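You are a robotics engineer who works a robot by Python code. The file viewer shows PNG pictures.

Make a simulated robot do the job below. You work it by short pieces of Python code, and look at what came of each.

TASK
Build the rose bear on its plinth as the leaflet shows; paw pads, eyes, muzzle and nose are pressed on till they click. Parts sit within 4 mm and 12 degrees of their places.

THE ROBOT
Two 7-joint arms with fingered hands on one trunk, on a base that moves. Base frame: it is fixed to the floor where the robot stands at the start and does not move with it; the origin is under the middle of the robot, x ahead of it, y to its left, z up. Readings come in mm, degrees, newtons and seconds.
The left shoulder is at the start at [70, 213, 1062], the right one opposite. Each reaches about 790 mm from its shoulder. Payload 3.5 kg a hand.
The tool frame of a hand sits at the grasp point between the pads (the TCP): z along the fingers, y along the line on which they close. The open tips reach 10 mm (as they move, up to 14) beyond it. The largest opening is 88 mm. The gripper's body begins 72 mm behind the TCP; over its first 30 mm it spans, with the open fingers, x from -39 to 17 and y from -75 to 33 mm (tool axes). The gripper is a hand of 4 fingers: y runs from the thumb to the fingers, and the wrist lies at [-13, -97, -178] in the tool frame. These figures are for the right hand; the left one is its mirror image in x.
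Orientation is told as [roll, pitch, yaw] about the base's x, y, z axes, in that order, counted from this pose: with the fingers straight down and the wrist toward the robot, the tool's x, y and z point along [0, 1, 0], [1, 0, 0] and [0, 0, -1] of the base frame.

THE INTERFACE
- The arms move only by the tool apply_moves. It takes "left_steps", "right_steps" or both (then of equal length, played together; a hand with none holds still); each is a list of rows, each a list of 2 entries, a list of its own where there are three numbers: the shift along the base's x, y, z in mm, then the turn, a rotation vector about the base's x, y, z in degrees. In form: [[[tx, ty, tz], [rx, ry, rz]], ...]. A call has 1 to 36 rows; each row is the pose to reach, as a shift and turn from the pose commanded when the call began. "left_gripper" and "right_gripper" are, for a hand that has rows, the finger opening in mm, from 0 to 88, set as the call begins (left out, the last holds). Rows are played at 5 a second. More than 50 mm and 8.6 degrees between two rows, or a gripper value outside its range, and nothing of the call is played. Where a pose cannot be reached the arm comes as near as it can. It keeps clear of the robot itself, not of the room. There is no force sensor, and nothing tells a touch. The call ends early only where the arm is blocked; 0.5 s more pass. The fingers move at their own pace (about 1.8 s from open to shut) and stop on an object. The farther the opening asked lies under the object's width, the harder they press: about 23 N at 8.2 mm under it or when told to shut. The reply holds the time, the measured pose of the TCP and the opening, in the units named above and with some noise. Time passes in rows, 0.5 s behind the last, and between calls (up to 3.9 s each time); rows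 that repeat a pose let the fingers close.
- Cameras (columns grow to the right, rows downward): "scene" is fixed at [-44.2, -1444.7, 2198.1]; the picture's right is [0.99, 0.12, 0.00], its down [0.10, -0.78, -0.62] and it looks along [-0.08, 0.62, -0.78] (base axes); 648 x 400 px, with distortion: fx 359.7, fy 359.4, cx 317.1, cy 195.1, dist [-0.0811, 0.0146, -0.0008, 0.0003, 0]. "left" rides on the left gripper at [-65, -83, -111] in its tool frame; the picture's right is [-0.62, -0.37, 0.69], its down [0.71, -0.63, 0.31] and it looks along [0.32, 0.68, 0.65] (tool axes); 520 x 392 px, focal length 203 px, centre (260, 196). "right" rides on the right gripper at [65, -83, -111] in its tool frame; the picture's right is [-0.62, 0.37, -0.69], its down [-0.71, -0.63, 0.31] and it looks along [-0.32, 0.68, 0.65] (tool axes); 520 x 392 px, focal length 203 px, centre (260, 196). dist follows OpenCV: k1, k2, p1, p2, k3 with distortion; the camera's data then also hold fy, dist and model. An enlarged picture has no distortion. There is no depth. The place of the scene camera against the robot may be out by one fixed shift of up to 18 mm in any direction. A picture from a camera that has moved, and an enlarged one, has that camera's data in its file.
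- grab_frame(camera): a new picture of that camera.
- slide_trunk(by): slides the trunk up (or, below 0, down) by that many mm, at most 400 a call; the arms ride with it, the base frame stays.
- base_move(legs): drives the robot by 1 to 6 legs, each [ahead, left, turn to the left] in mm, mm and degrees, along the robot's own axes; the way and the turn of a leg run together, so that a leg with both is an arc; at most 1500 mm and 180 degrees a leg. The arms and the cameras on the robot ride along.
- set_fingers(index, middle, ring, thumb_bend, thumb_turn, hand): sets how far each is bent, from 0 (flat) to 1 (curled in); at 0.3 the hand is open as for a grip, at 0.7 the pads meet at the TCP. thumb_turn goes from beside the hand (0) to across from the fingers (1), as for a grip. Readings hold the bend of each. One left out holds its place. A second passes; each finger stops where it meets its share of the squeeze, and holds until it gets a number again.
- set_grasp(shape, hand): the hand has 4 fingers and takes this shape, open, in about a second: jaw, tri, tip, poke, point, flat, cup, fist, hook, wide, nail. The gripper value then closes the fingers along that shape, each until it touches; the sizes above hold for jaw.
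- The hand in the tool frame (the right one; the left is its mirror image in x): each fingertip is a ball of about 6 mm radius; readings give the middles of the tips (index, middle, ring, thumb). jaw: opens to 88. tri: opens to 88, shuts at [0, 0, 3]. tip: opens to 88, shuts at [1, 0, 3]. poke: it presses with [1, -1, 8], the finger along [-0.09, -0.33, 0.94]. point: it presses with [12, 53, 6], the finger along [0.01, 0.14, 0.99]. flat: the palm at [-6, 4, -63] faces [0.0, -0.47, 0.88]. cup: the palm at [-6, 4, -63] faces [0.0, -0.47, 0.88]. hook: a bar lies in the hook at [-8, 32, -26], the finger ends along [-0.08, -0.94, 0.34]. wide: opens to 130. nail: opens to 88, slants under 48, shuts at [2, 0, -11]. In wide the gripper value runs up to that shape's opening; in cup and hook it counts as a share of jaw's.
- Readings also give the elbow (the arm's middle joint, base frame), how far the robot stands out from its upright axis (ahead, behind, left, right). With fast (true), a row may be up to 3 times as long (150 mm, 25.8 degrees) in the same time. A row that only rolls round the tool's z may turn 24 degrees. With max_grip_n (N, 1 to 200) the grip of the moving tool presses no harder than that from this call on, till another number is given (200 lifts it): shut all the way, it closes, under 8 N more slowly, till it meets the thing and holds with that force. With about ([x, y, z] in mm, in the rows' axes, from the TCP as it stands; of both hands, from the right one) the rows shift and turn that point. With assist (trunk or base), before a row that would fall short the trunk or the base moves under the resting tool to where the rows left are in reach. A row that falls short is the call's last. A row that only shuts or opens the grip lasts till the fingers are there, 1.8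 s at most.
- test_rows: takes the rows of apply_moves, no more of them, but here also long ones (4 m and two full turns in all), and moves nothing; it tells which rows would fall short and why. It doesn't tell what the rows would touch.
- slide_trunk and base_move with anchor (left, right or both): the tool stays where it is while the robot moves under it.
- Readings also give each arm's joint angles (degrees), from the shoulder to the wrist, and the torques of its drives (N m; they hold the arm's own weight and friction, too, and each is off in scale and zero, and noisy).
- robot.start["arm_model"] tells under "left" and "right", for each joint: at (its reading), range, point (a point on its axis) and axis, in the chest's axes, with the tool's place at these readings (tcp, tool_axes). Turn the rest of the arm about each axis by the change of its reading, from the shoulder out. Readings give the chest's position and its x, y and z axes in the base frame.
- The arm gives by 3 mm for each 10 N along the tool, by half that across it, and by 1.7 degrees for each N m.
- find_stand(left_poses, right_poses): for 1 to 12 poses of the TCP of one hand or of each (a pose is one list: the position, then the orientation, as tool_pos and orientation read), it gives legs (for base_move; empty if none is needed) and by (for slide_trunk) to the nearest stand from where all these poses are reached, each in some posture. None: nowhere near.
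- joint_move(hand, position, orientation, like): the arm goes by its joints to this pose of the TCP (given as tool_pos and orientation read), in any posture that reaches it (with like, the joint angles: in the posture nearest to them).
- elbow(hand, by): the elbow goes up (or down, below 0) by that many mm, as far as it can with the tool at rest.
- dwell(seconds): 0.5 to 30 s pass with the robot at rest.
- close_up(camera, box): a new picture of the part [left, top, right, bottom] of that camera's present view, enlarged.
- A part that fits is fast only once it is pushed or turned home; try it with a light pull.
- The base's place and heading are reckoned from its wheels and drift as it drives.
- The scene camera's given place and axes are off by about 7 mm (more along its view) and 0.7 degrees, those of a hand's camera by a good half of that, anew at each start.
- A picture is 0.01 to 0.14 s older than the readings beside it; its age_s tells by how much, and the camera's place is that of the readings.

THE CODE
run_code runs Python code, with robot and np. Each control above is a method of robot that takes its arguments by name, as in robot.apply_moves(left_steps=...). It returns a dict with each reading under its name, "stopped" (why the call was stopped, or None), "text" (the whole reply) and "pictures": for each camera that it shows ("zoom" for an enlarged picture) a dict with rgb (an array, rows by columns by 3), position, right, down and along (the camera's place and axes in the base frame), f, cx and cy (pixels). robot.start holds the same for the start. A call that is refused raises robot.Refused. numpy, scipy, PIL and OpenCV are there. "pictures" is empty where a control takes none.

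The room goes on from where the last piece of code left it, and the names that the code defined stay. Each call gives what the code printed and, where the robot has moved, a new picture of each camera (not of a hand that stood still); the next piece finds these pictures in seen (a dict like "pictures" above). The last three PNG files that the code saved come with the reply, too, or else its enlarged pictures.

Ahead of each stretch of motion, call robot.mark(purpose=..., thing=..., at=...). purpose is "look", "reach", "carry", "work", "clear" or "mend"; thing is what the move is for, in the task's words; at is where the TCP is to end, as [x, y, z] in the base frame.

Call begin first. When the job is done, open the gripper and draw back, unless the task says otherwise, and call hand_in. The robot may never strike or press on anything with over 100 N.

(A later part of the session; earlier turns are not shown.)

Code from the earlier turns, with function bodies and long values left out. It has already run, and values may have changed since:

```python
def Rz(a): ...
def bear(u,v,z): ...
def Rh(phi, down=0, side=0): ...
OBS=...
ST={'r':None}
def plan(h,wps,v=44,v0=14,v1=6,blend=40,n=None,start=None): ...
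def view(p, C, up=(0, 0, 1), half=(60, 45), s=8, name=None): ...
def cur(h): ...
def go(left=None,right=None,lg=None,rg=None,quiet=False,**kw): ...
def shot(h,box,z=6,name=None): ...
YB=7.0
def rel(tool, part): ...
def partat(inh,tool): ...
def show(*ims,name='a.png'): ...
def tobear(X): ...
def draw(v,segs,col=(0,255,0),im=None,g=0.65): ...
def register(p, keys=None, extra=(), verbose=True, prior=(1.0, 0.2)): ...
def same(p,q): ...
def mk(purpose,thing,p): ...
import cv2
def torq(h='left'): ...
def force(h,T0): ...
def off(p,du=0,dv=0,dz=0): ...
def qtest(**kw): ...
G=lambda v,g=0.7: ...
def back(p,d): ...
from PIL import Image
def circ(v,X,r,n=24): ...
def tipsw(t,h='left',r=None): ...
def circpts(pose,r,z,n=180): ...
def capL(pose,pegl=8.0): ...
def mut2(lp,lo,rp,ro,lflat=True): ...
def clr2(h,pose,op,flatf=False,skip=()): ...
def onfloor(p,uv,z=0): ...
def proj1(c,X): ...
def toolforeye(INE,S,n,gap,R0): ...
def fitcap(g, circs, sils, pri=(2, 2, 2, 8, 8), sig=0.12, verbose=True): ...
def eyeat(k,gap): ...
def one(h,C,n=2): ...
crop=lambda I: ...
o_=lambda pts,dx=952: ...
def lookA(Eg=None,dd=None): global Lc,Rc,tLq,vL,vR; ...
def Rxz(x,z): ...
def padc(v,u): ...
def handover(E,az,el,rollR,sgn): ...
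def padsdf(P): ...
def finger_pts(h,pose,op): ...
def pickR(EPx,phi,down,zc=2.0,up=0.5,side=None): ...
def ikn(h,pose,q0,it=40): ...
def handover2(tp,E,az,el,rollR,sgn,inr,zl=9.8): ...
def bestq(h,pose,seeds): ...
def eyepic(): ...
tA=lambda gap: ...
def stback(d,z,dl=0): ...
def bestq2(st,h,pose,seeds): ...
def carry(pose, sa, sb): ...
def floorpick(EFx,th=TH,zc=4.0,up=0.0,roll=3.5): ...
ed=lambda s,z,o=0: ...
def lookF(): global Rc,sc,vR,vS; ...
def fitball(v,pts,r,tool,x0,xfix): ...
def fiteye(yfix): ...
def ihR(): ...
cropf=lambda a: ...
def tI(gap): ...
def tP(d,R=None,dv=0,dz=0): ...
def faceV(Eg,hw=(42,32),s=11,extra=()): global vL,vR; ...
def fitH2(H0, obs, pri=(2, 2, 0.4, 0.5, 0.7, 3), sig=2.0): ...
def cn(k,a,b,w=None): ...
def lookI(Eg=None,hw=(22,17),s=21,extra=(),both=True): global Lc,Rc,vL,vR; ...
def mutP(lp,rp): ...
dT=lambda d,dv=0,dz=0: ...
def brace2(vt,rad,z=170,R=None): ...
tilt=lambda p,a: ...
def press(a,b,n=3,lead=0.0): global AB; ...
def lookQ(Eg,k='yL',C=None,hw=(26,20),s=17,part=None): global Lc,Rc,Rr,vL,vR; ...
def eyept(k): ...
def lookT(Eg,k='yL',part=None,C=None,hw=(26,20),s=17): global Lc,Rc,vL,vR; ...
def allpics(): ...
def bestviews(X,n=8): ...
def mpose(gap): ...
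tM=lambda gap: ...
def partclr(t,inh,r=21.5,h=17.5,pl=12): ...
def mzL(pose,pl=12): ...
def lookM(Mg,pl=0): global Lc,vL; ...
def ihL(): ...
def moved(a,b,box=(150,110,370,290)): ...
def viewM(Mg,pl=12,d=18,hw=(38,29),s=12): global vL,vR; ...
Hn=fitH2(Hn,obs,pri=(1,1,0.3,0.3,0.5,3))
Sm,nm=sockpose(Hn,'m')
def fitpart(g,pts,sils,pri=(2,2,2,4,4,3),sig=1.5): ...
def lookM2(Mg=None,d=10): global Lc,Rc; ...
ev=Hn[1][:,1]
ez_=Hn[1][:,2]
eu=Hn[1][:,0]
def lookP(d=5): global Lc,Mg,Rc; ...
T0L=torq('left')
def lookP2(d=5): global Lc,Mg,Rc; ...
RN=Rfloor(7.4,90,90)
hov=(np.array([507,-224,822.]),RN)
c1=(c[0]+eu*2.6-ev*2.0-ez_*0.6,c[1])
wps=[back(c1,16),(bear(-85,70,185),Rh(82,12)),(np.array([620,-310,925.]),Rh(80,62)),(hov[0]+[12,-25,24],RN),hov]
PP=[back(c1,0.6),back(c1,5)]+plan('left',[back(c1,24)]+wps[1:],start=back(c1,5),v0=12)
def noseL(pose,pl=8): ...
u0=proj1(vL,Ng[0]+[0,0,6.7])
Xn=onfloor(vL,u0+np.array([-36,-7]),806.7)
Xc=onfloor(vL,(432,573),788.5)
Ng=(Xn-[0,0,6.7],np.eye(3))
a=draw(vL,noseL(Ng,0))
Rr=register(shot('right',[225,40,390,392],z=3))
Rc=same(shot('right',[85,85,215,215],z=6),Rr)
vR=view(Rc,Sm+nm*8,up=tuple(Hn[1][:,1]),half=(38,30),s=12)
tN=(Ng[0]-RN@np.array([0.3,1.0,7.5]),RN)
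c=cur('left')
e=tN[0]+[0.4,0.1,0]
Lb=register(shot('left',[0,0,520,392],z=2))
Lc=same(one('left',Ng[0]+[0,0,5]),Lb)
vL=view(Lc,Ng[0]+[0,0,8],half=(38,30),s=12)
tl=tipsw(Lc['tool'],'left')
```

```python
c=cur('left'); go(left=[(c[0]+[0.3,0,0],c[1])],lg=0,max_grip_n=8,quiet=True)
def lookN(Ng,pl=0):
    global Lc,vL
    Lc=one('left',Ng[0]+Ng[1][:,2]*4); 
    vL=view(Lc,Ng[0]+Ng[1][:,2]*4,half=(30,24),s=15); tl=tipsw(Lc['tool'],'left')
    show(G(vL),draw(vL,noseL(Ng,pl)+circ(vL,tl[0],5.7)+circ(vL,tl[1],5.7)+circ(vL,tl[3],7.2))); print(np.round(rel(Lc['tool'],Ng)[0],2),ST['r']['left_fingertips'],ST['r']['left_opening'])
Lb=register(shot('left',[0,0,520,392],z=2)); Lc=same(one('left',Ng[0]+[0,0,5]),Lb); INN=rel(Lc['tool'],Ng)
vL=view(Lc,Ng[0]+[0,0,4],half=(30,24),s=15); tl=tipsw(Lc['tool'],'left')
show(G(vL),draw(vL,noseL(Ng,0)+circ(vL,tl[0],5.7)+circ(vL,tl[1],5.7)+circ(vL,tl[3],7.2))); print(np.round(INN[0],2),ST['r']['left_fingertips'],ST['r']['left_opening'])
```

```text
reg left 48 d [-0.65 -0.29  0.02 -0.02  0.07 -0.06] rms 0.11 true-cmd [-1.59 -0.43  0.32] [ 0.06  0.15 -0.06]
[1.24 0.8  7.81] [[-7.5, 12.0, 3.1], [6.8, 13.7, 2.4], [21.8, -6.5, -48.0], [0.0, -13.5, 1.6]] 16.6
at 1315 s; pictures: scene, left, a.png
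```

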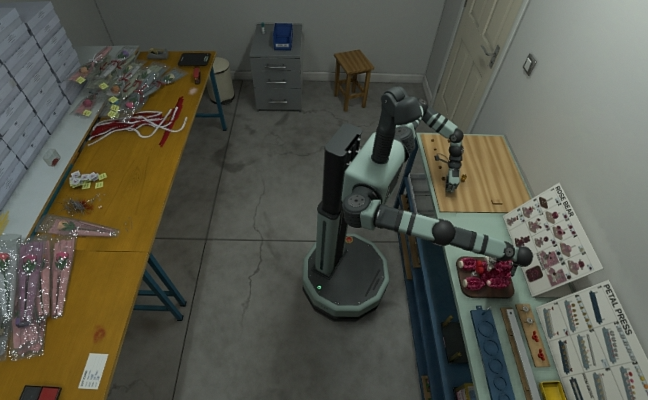

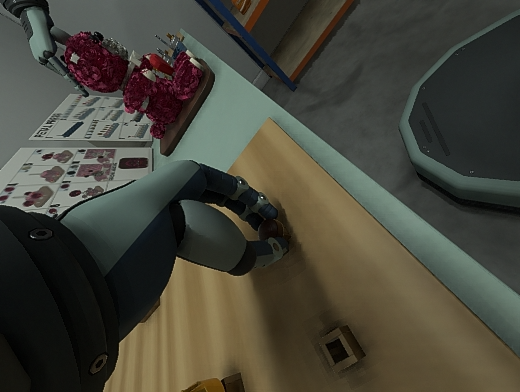

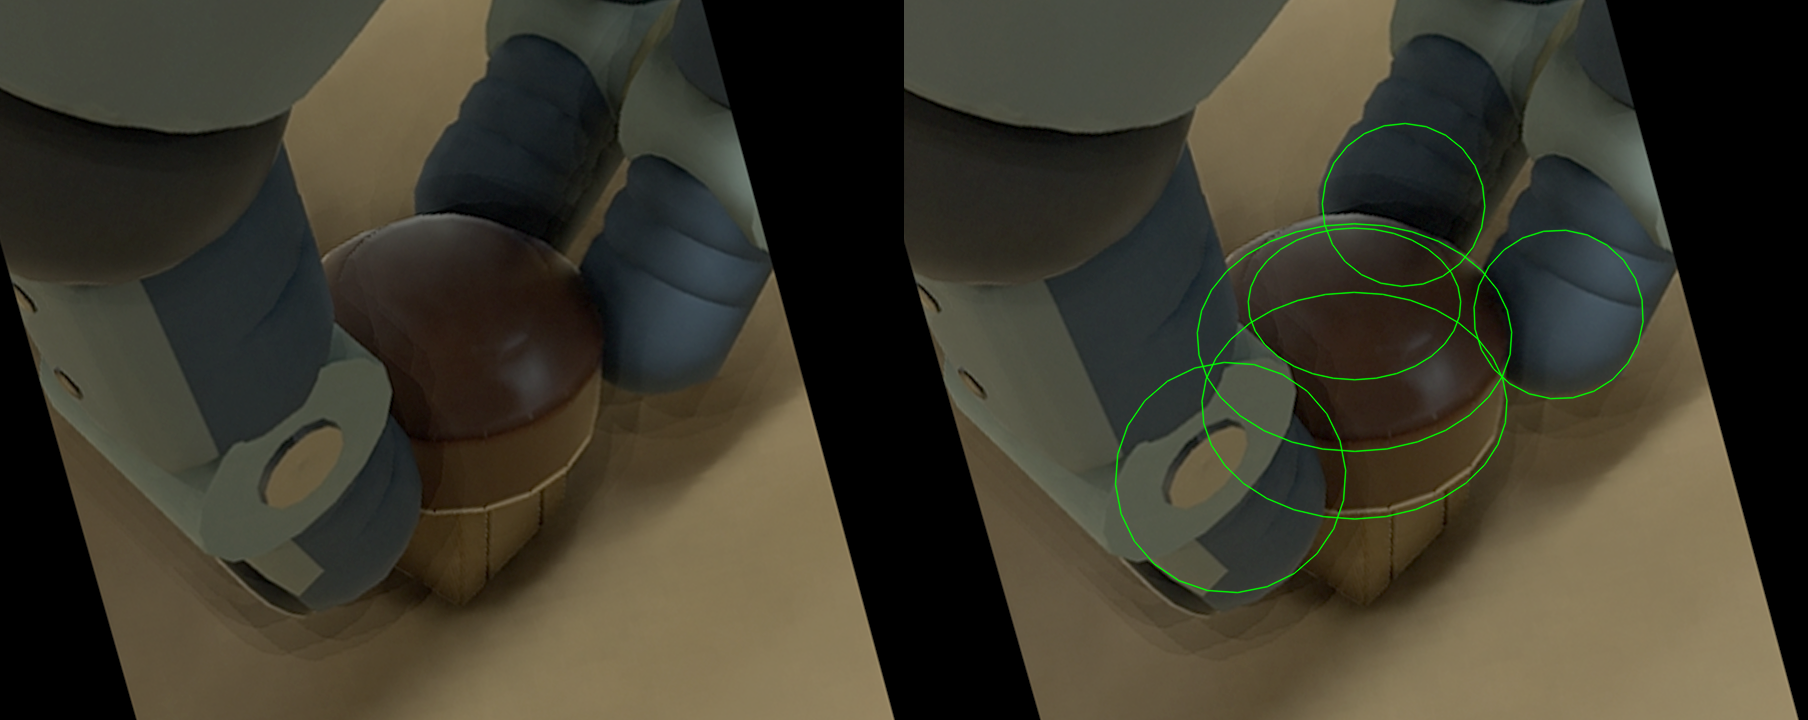

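```python
c=cur('left'); mk('carry','nose',Sm+nm*30)
ih0=ihL()
go(left=[(c[0]+[0,0,z],c[1]) for z in (2.5,7,13,20)],quiet=True)
ih1=ihL(); print(moved(ih0,ih1))
Lc=one('left',cur('left')[0]+[0,0,-4]); Ng=partat(INN,Lc['tool'])
vL=view(Lc,Ng[0]+[0,0,2],half=(30,24),s=15); tl=tipsw(Lc['tool'],'left')
show(G(vL),draw(vL,noseL(Ng,8))); print(ST['r']['left_fingertips'],ST['r']['left_opening'])
```

```text
(-0.14, -0.32, 0.81)
[[-7.5, 12.0, 3.1], [6.8, 13.7, 2.4], [20.9, -5.1, -54.2], [0.0, -13.5, 1.6]] 17.0
at 1317 s; pictures: scene, left, a.png
```

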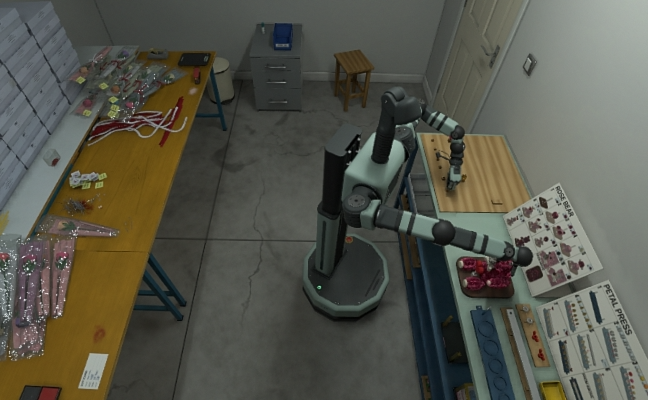

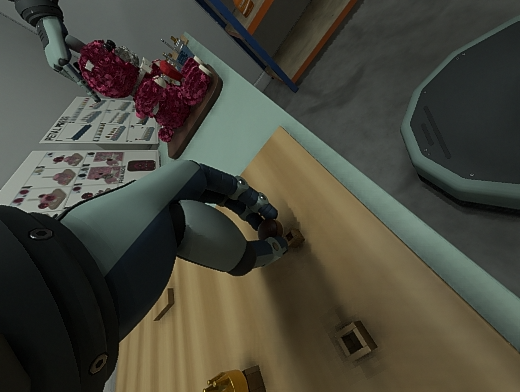

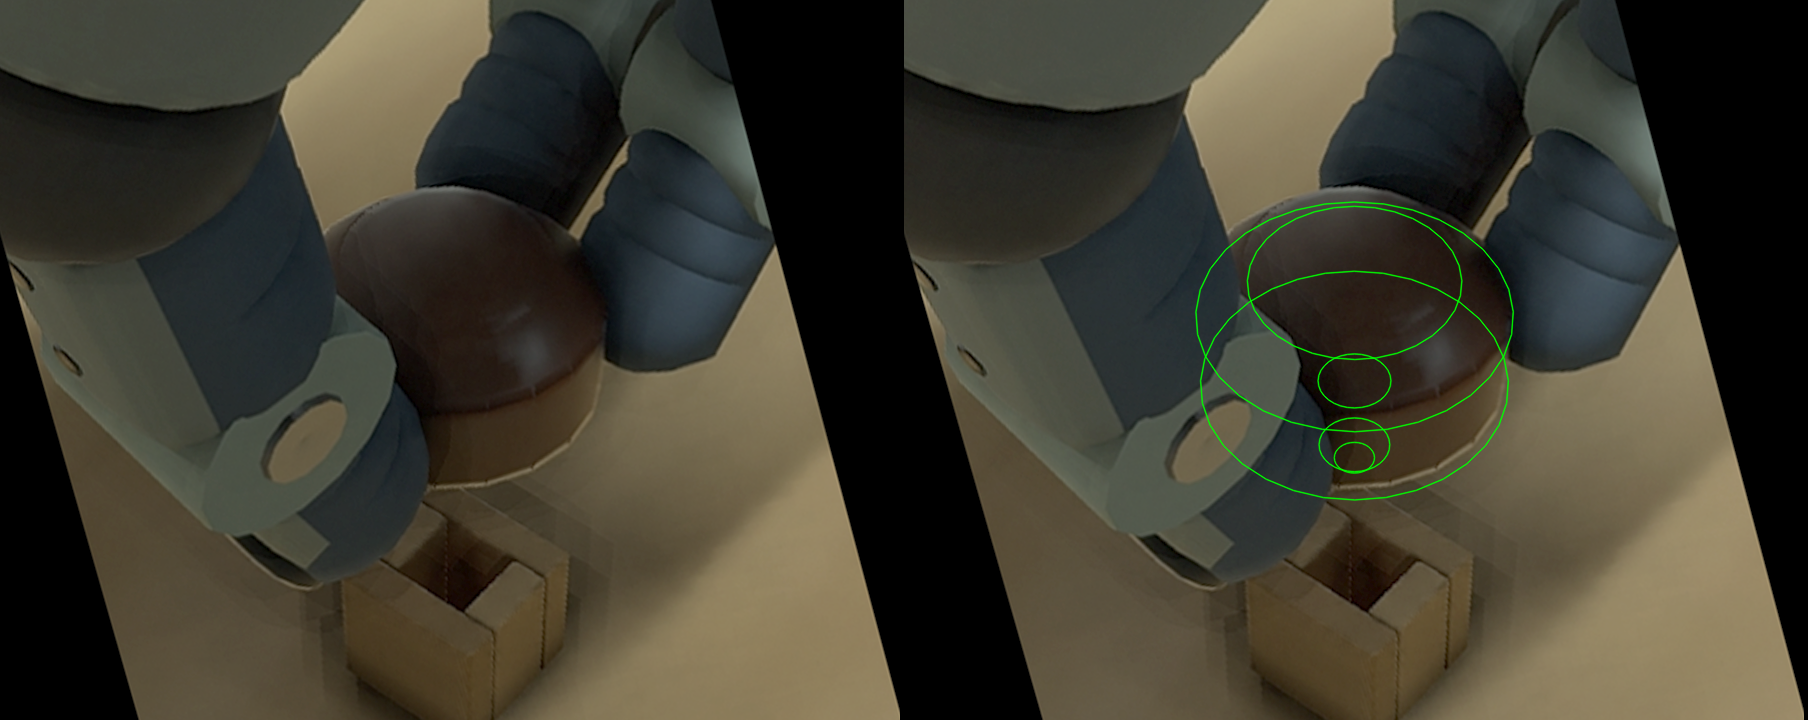

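```python
OBS.pop('nose',None); OBS['nholder']=('cyl',(509.7,-222.4),9,785.5,800)
INN=(INN[0]+np.array([-0.3,0.5,-0.6]),INN[1])
Rface=tM(0)[1]
Sn=Sm+nm*18.3
tE=toolforeye(INN,Sn,nm,18,Rface); print(np.round(tobear(tE[0]),1),np.round(Rz(-YB)@tE[1],3))
c=cur('left')
wps=[(c[0]+[6,-10,16],c[1]),(np.array([612,-310,925.]),Rh(80,62)),(bear(-122,70,166),Rh(84,12)),off(back(tE,16),0,14,5),off(back(tE,5),0,1,1),tE]
PP=plan('left',wps,v=38)
for p in PP: print(np.round(p[0]),clr2('left',p,17),partclr(p,INN,r=10.4,h=10,pl=8),mut2(p,17,cur('right'),88,False)[0])
print(qtest(left=PP))
```

```text
[-82.6   3.9 146. ] [[ 0.   -0.04  1.  ]
 [ 0.01 -1.   -0.04]
 [ 1.    0.01 -0.  ]]
[ 514. -228.  839.] (29.1, 'nholder') (23.4, 'nholder') 438.6
[ 527. -240.  853.] (43.6, 'nholder') (40.0, 'nholder') 422.2
[ 549. -259.  872.] (70.1, 'nholder') (70.7, 'board') 397.9
[ 571. -277.  891.] (95.1, 'board') (89.7, 'board') 373.2
[ 593. -295.  909.] (113.7, 'board') (108.7, 'board') 349.4
[ 604. -320.  923.] (127.3, 'board') (122.9, 'board') 323.8
[ 600. -353.  930.] (133.1, 'pad1') (130.7, 'board') 295.1
[ 590. -389.  934.] (116.4, 'pad1') (133.8, 'pad1') 266.6
[ 579. -425.  939.] (102.3, 'pad1') (117.0, 'pad1') 241.4
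[ 569. -461.  943.] (88.0, 'pad1') (101.1, 'pad1') 219.5
[ 559. -497.  947.] (75.7, 'pad1') (86.8, 'pad1') 194.0
[ 548. -533.  951.] (68.0, 'pad1') (74.6, 'pad1') 162.4
[ 538. -569.  956.] (59.9, 'armL') (65.3, 'armL') 133.9
[ 529. -605.  959.] (58.7, 'armL') (60.0, 'armL') 111.0
[ 530. -636.  958.] (56.5, 'pad1') (58.7, 'muzzleH') 94.8
[ 542. -661.  952.] (40.2, 'muzzleH') (37.3, 'muzzleH') 82.1
[ 553. -678.  947.] (29.0, 'muzzleH') (23.4, 'muzzleH') 75.9
[ 562. -687.  944.] (22.0, 'muzzleH') (14.8, 'muzzleH') 72.1
[ 567. -688.  942.] (17.0, 'muzzleH') (9.4, 'muzzleH') 70.9
(True, 'test: every row is in reach')
at 1317 s; pictures: scene
```

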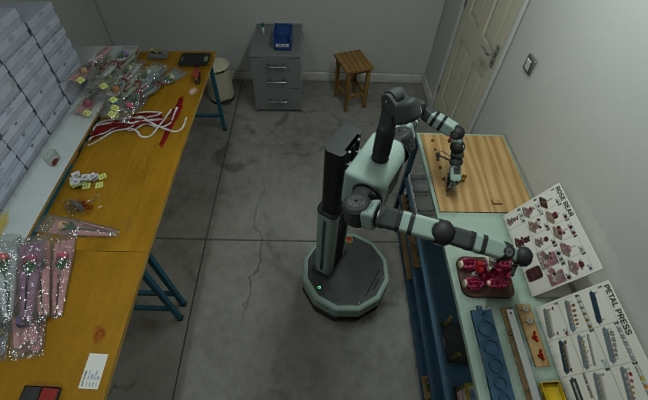

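```python
mk('carry','nose',tE[0])
go(left=PP,quiet=True); print(ST['r']['stopped'],ST['r']['left_opening'],moved(ih1,ihL()))
Lreg=register(shot('left',[330,250,520,392],z=3)); dL_=Lreg['position']-shot('left',[330,250,520,392],z=1)['position']; print(dL_)
Rr=register(shot('right',[225,40,390,392],z=3))
Mz=mpose(0.5)
def lookNN(Ng=None,d=8,hw=(30,23),s=15,full=False):
    global Lc,Rc,vL,vR
    C=Mz[0]+Mz[1][:,2]*(17.8+d)
    Lc=one('left',C,n=2); Lc['position']=Lc['position']+dL_; Lc['tool']=(Lc['tool'][0]+dL_,Lc['tool'][1])
    Rc=same(shot('right',[40,100,150,200],z=6),Rr)
    if Ng is None: Ng=partat(INN,Lc['tool'])
    repN(Ng); drawN(Ng,d,hw,s); return Ng
def repN(Ng,pl=8):
    S_=Mz[0]+Mz[1][:,2]*17.8; a=Ng[1][:,2]; f=lambda X:np.round((X-S_)@Hn[1],2)
    print('underside',f(Ng[0]),'peg tip',f(Ng[0]-a*pl),'tilt (v,z)',np.round(np.degrees((-a@Hn[1])[1:]),1))
def drawN(Ng,d=8,hw=(30,23),s=15):
    global vL,vR
    C=Mz[0]+Mz[1][:,2]*(17.8+d)
    vL=view(Lc,C,half=hw,s=s); vR=view(Rc,C,up=tuple(Hn[1][:,1]),half=hw,s=s); seg=noseL(Ng,8)+mzL(Mz,0)[32:]
    Image.fromarray(np.vstack([np.hstack([G(vL,0.55),G(vR,0.6)]),np.hstack([draw(vL,seg,g=0.55),draw(vR,seg,g=0.6)])])).save('a.png')
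Ng=lookNN(d=10)
```

```text
None 15.8 (-0.22, -0.03, 0.55)
reg left 50 d [-0.7   1.08 -0.61  0.08  0.03  0.06] rms 0.08 true-cmd [-1.59  1.28 -0.87] [-0.01 -0.07 -0.02]
[-0.82  1.04 -0.44]
reg right 273 d [-0.27 -0.03  0.11  0.07  0.04  0.06] rms 0.05 true-cmd [-0.93  0.81 -0.14] [0.05 0.13 0.14]
underside [-19.64   1.32  -0.69] peg tip [-11.64   1.31  -0.68] tilt (v,z) [-0.1  0.1]
at 1322 s; pictures: scene, left, a.png
```

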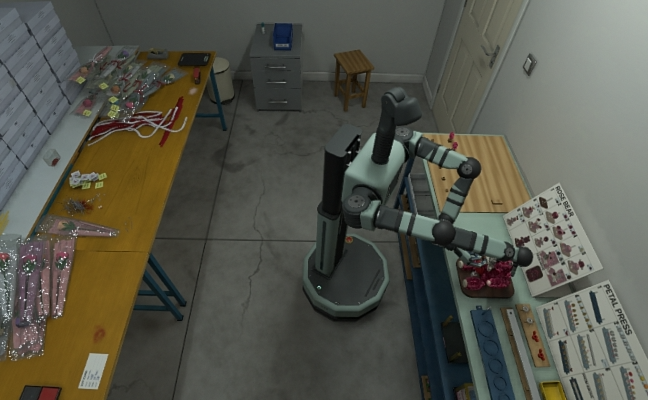

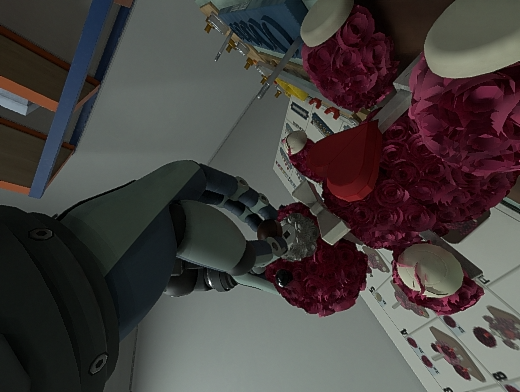

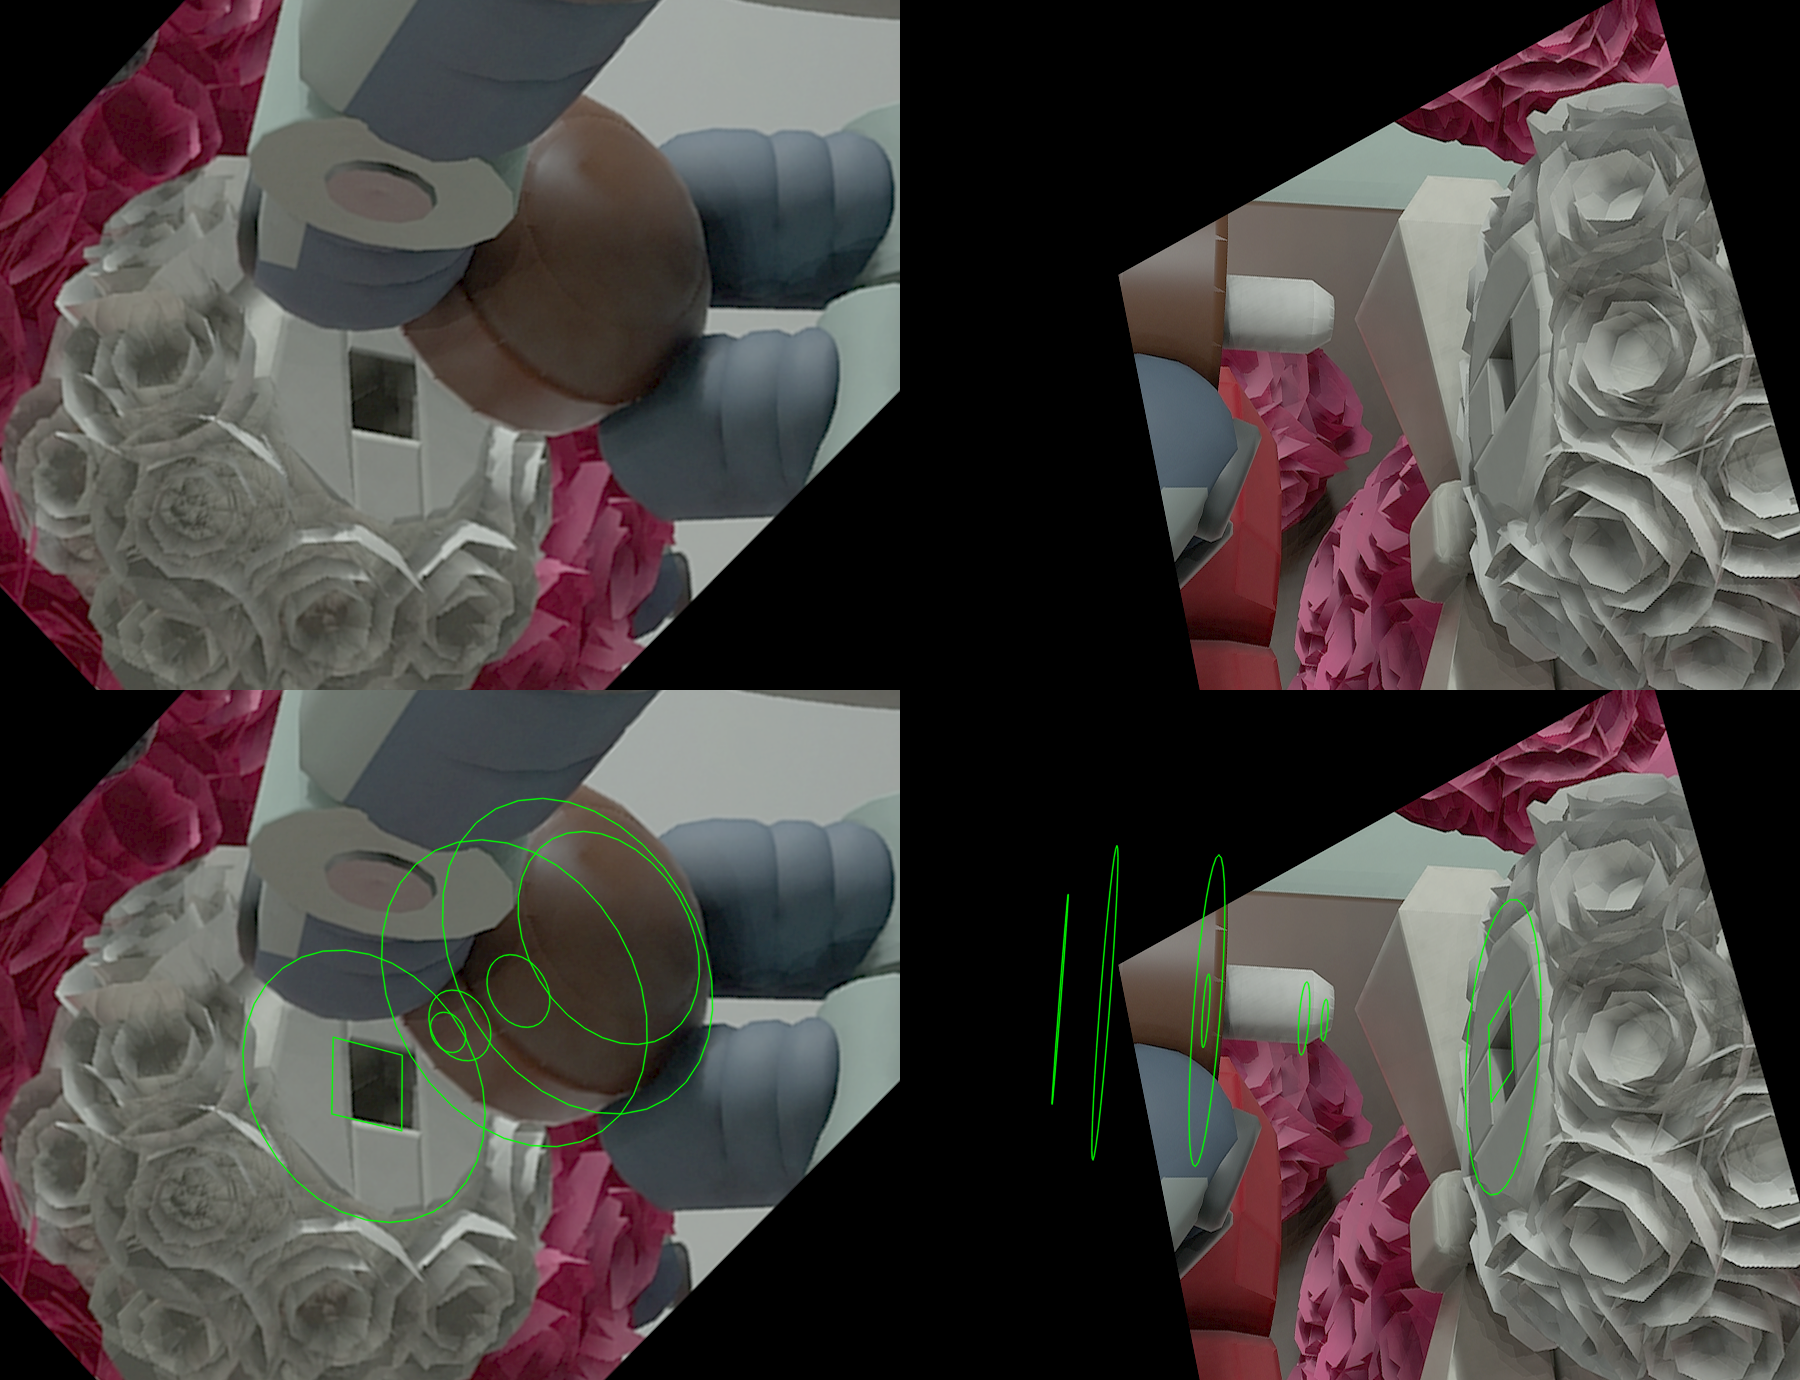

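```python
Rc=same(shot('right',[25,85,135,185],z=6),Rr)
C_=Mz[0]+Mz[1][:,2]*(17.8+12)
vL=view(Lc,C_,half=(20,17),s=23); vR=view(Rc,C_+Hn[1][:,0]*-2,up=tuple(Hn[1][:,1]),half=(20,17),s=23)
def grid(im,st=50):
    im=np.ascontiguousarray(im).copy()
    for x in range(0,im.shape[1],st):
        for y in range(0,im.shape[0],st): cv2.drawMarker(im,(x,y),(0,255,255) if x%100==0 and y%100==0 else (0,160,160),cv2.MARKER_CROSS,5,1)
    return im
Image.fromarray(np.hstack([grid(G(vL,0.5)),np.zeros((782,80,3),np.uint8),grid(G(vR,0.55))])).save('a.png'); print(vL['rgb'].shape)
```

```text
(782, 920, 3)
at 1322 s; pictures: a.png
```

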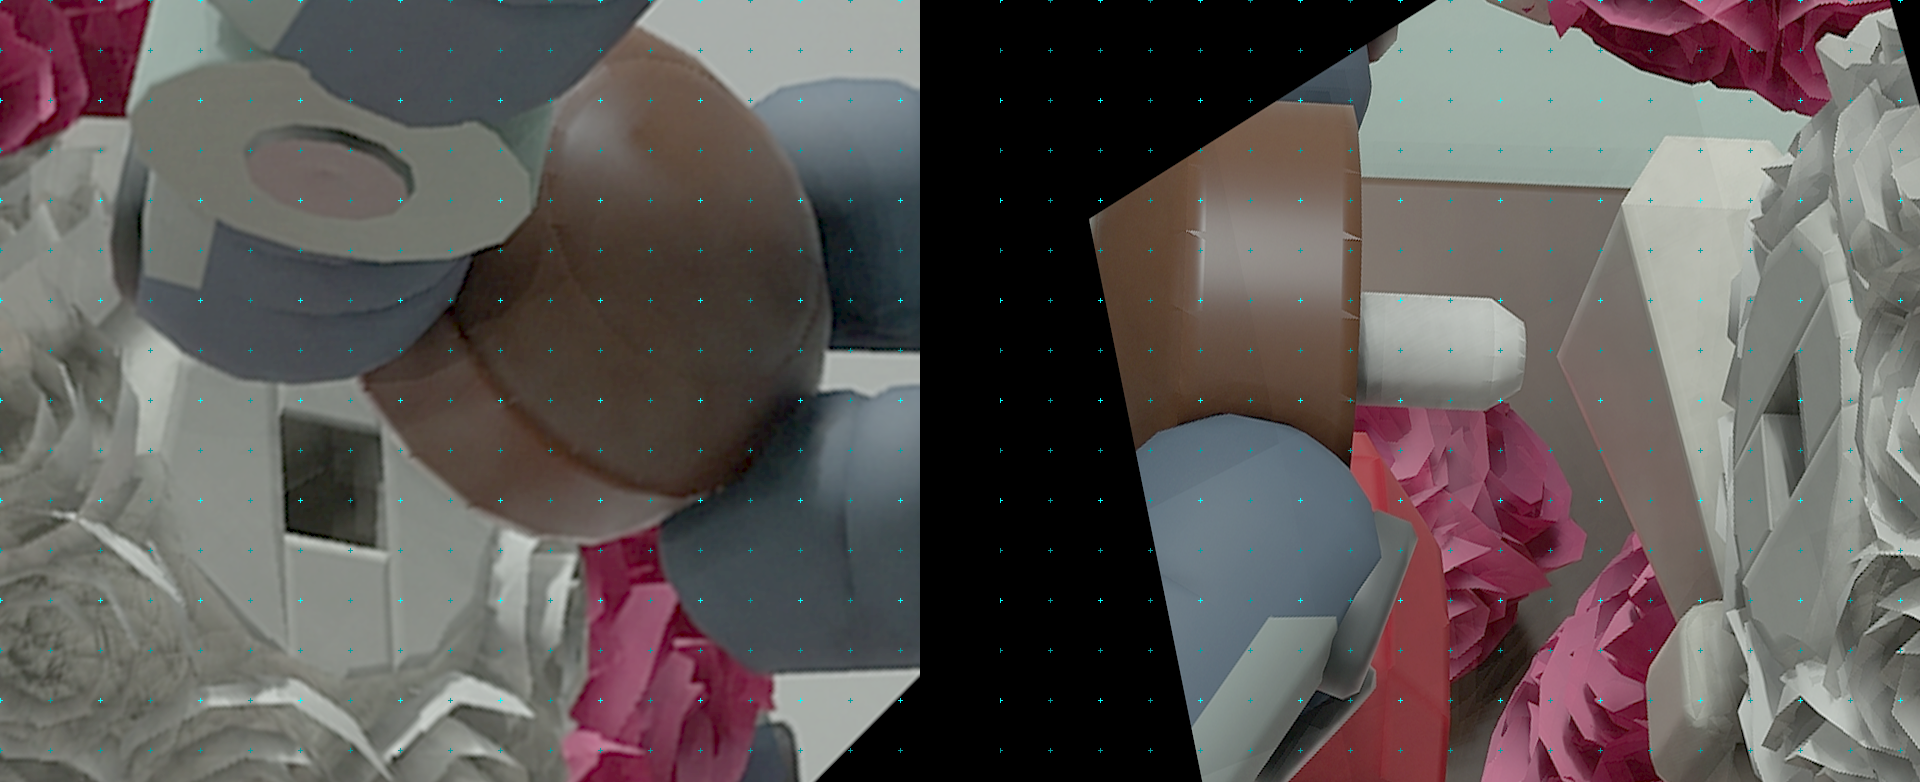

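```python
h_=2.87
# muzzle frame: x=up(z), y=v, z=out
pts=[(vL,(h_,h_,17.8),(279,406)),(vL,(h_,-h_,17.8),(382,430)),(vL,(-h_,-h_,17.8),(386,550)),(vL,(-h_,h_,17.8),(284,531)),
     (vR,(h_,h_,17.8),(797,345)),(vR,(h_,-h_,17.8),(808,468)),(vR,(-h_,-h_,17.8),(769,533)),(vR,(-h_,h_,17.8),(762,412))]
Mz2=fitpart(mpose(0.5),[(v,l,np.array(u,float)) for v,l,u in pts],[],pri=(2,2,2,1.5,1.5,3),sig=2.5)
print('hole rel',np.round((Mz2[0]+Mz2[1][:,2]*17.8-Sn)@Hn[1],2),np.round(np.degrees((-Mz2[1][:,2]@Hn[1])[1:]),1))
Ng2=fitcap(Ng,[(vL,6.6,10.25,[(455,312),(480,365),(520,415),(580,470),(650,495),(700,495)]),(vL,0.1,10.3,[(365,378),(410,455),(468,508),(530,537),(590,545)]),(vR,0,10.3,[(358,170),(362,240),(360,318),(352,440)])],
   [(vR,2.45,[(370,292),(485,298),(370,405),(480,410)]),(vR,10.35,[(290,102),(350,106)])])
Mz=Mz2; repN(Ng2); print(np.round(rel(Lc['tool'],Ng2)[0],2))
show(draw(vL,noseL(Ng2,8)+mzL(Mz,0)[32:],g=0.55),draw(vR,noseL(Ng2,8)+mzL(Mz,0)[32:],g=0.55))
```

```text
[ 0.38 -1.24  0.09  0.61  0.68  3.64] [-0.   2.4  0.1  1.1  1.1 -0.8  0.2 -0.7 -0.3  1.6 -0.6 -0.3  1.3 -3.2  0.5 -0.7]
hole rel [ 0.32 -1.44  0.3 ] [ 0.6 -0.7]
x [ 0.06  0.12  1.28  1.43 -0.03] res [ 0.8  0.   0.3  1.3  0.5  0.3  1.1  0.3  0.3  0.1  0.1  0.1  0.5  0.2  0.4  0.  -0.4 -0.1  0.2  0.8  0.5]
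underside [-19.9    2.88   0.28] peg tip [-11.9    3.06   0.32] tilt (v,z) [1.3 0.3]
[2.22 1.2  7.28]
at 1322 s; pictures: a.png
```

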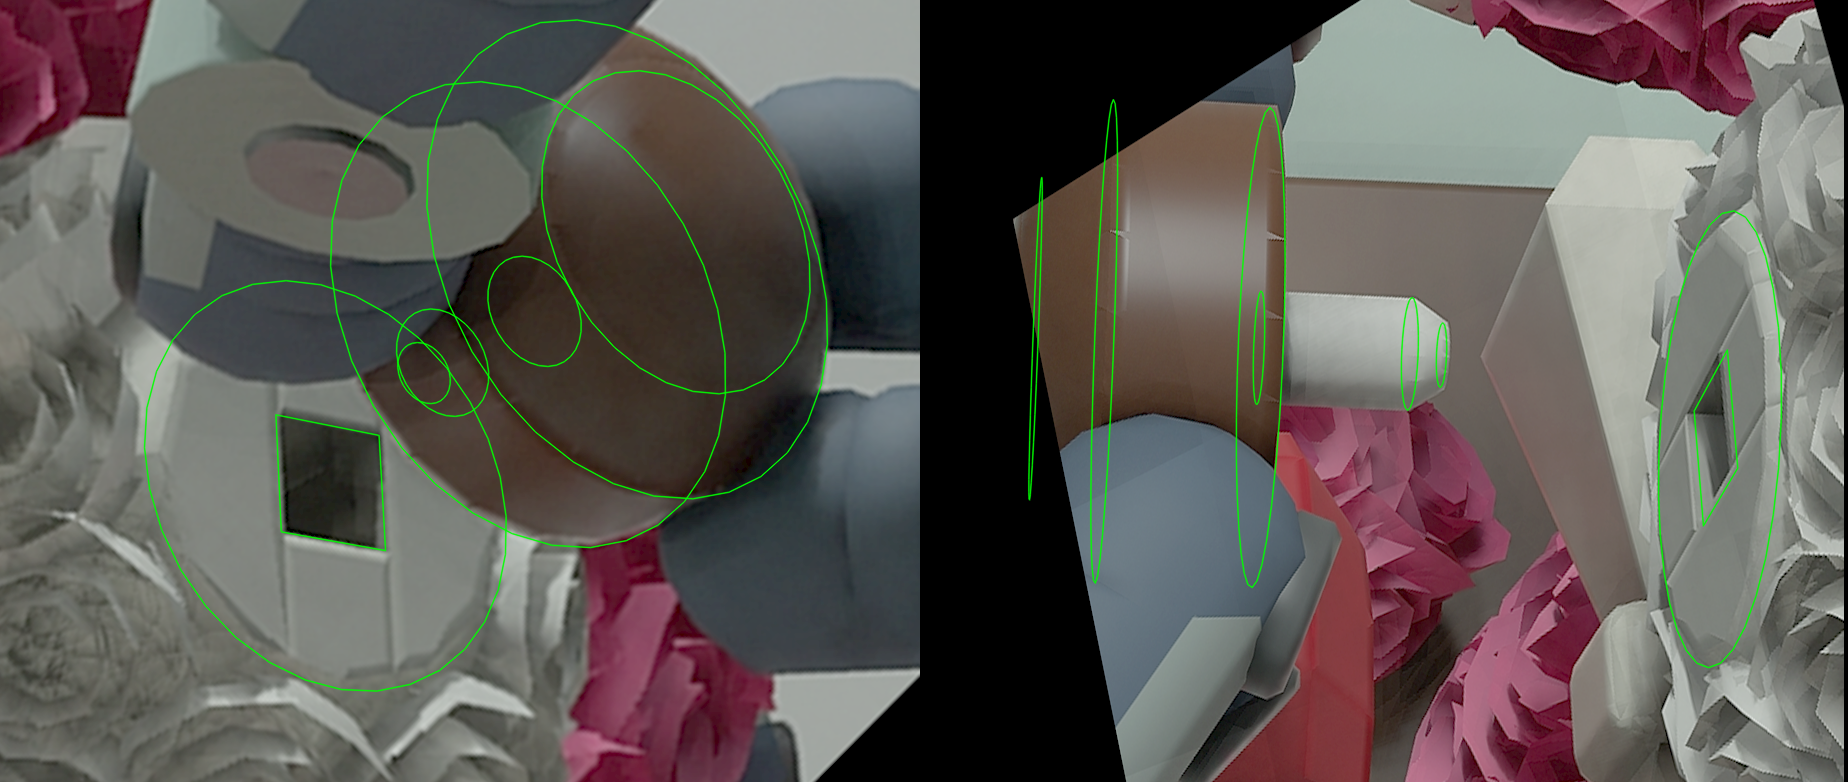

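```python
INN=rel(Lc['tool'],Ng2)
an=Rz(1.3)@eu   # into the hole
Sn=Mz[0]+Mz[1][:,2]*17.8
def noseto(Ng,tipgap,dv=0,dz=0):
    tip=Ng[0]-Ng[1][:,2]*8; return Sn-an*tipgap+ev*dv+ez_*dz-tip
c=cur('left'); d=noseto(Ng2,1.5); print(d)
mk('carry','nose',c[0]+d+an*9)
go(left=[(c[0]+d*0.55-ev*0.7,c[1]),(c[0]+d*0.87-ev*0.25,c[1]),(c[0]+d,c[1])],quiet=True)
def lookNN(Ng=None,d=5,hw=(22,17),s=20):
    global Lc,Rc,vL,vR
    C=Sn-an*d
    Lc=one('left',C,n=2); Lc['position']=Lc['position']+dL_; Lc['tool']=(Lc['tool'][0]+dL_,Lc['tool'][1])
    Rc=same(shot('right',[45,95,150,190],z=6),Rr)
    if Ng is None: Ng=partat(INN,Lc['tool'])
    repN(Ng); drawN(Ng,d,hw,s); return Ng
Ng=lookNN()
```

```text
[10.55 -2.56 -0.3 ]
underside [-9.71 -0.22 -0.7 ] peg tip [-1.71 -0.03 -0.66] tilt (v,z) [1.4 0.3]
at 1324 s; pictures: scene, left, a.png
```

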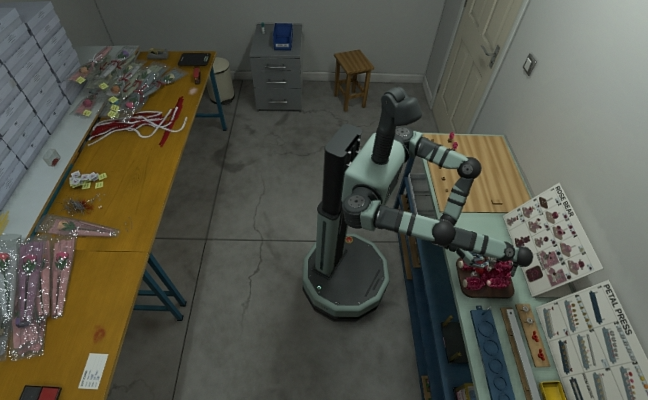

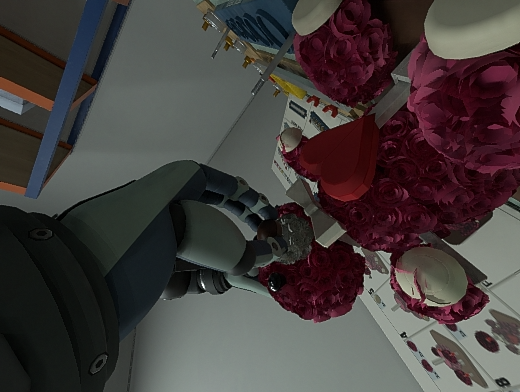

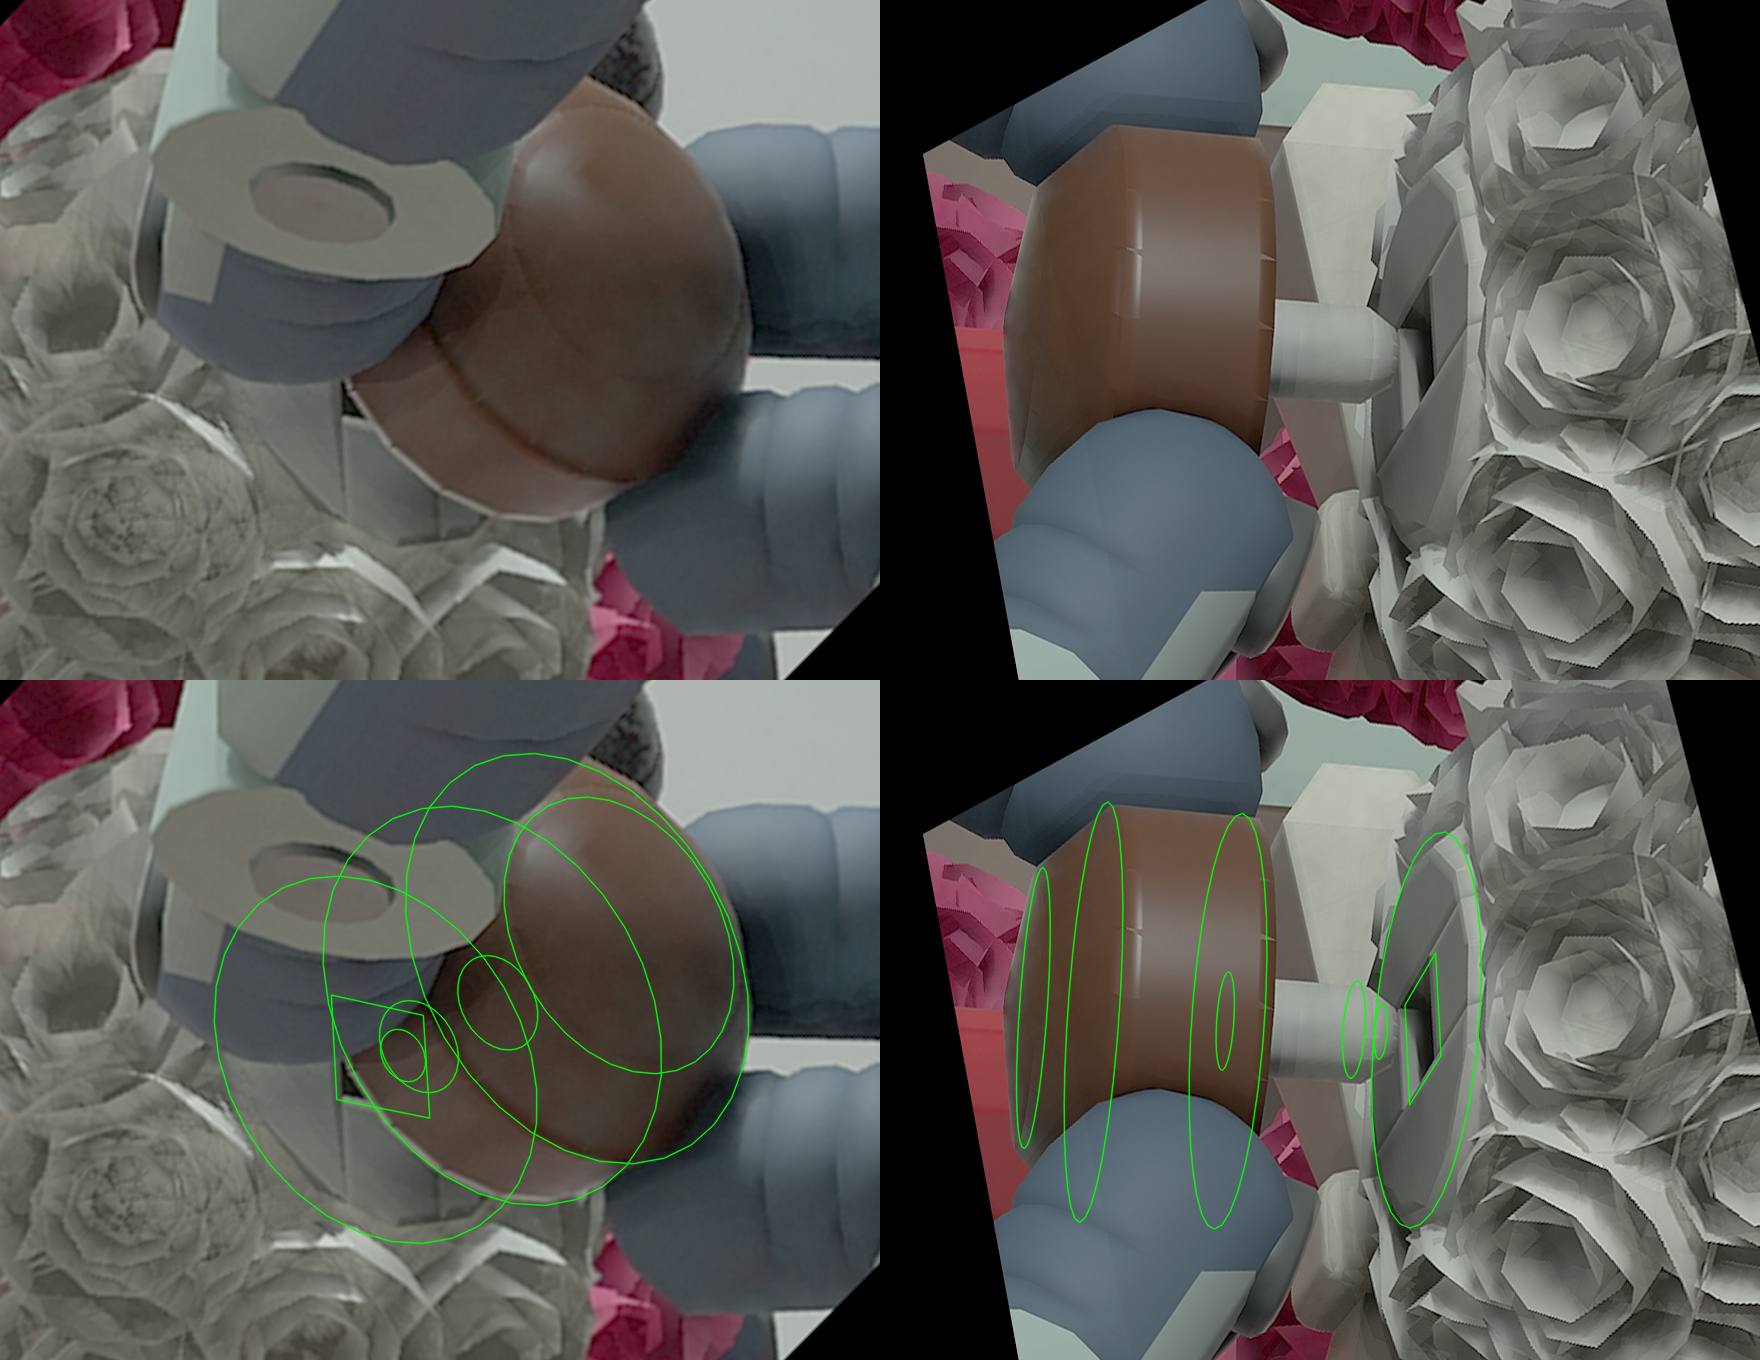

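```python
c=cur('left'); T0L=torq('left')
go(left=[(c[0]+an*1.6+ez_*0.3,c[1]),(c[0]+an*3.3+ez_*0.35,c[1]),(c[0]+an*5+ez_*0.35,c[1])],quiet=True)
print(force('left',T0L)); Ng=lookNN()
```

```text
[-0.4 -0.2 -0. ]
underside [-4.36 -0.01  0.38] peg tip [3.64 0.18 0.43] tilt (v,z) [1.3 0.3]
at 1324 s; pictures: scene, left, a.png
```

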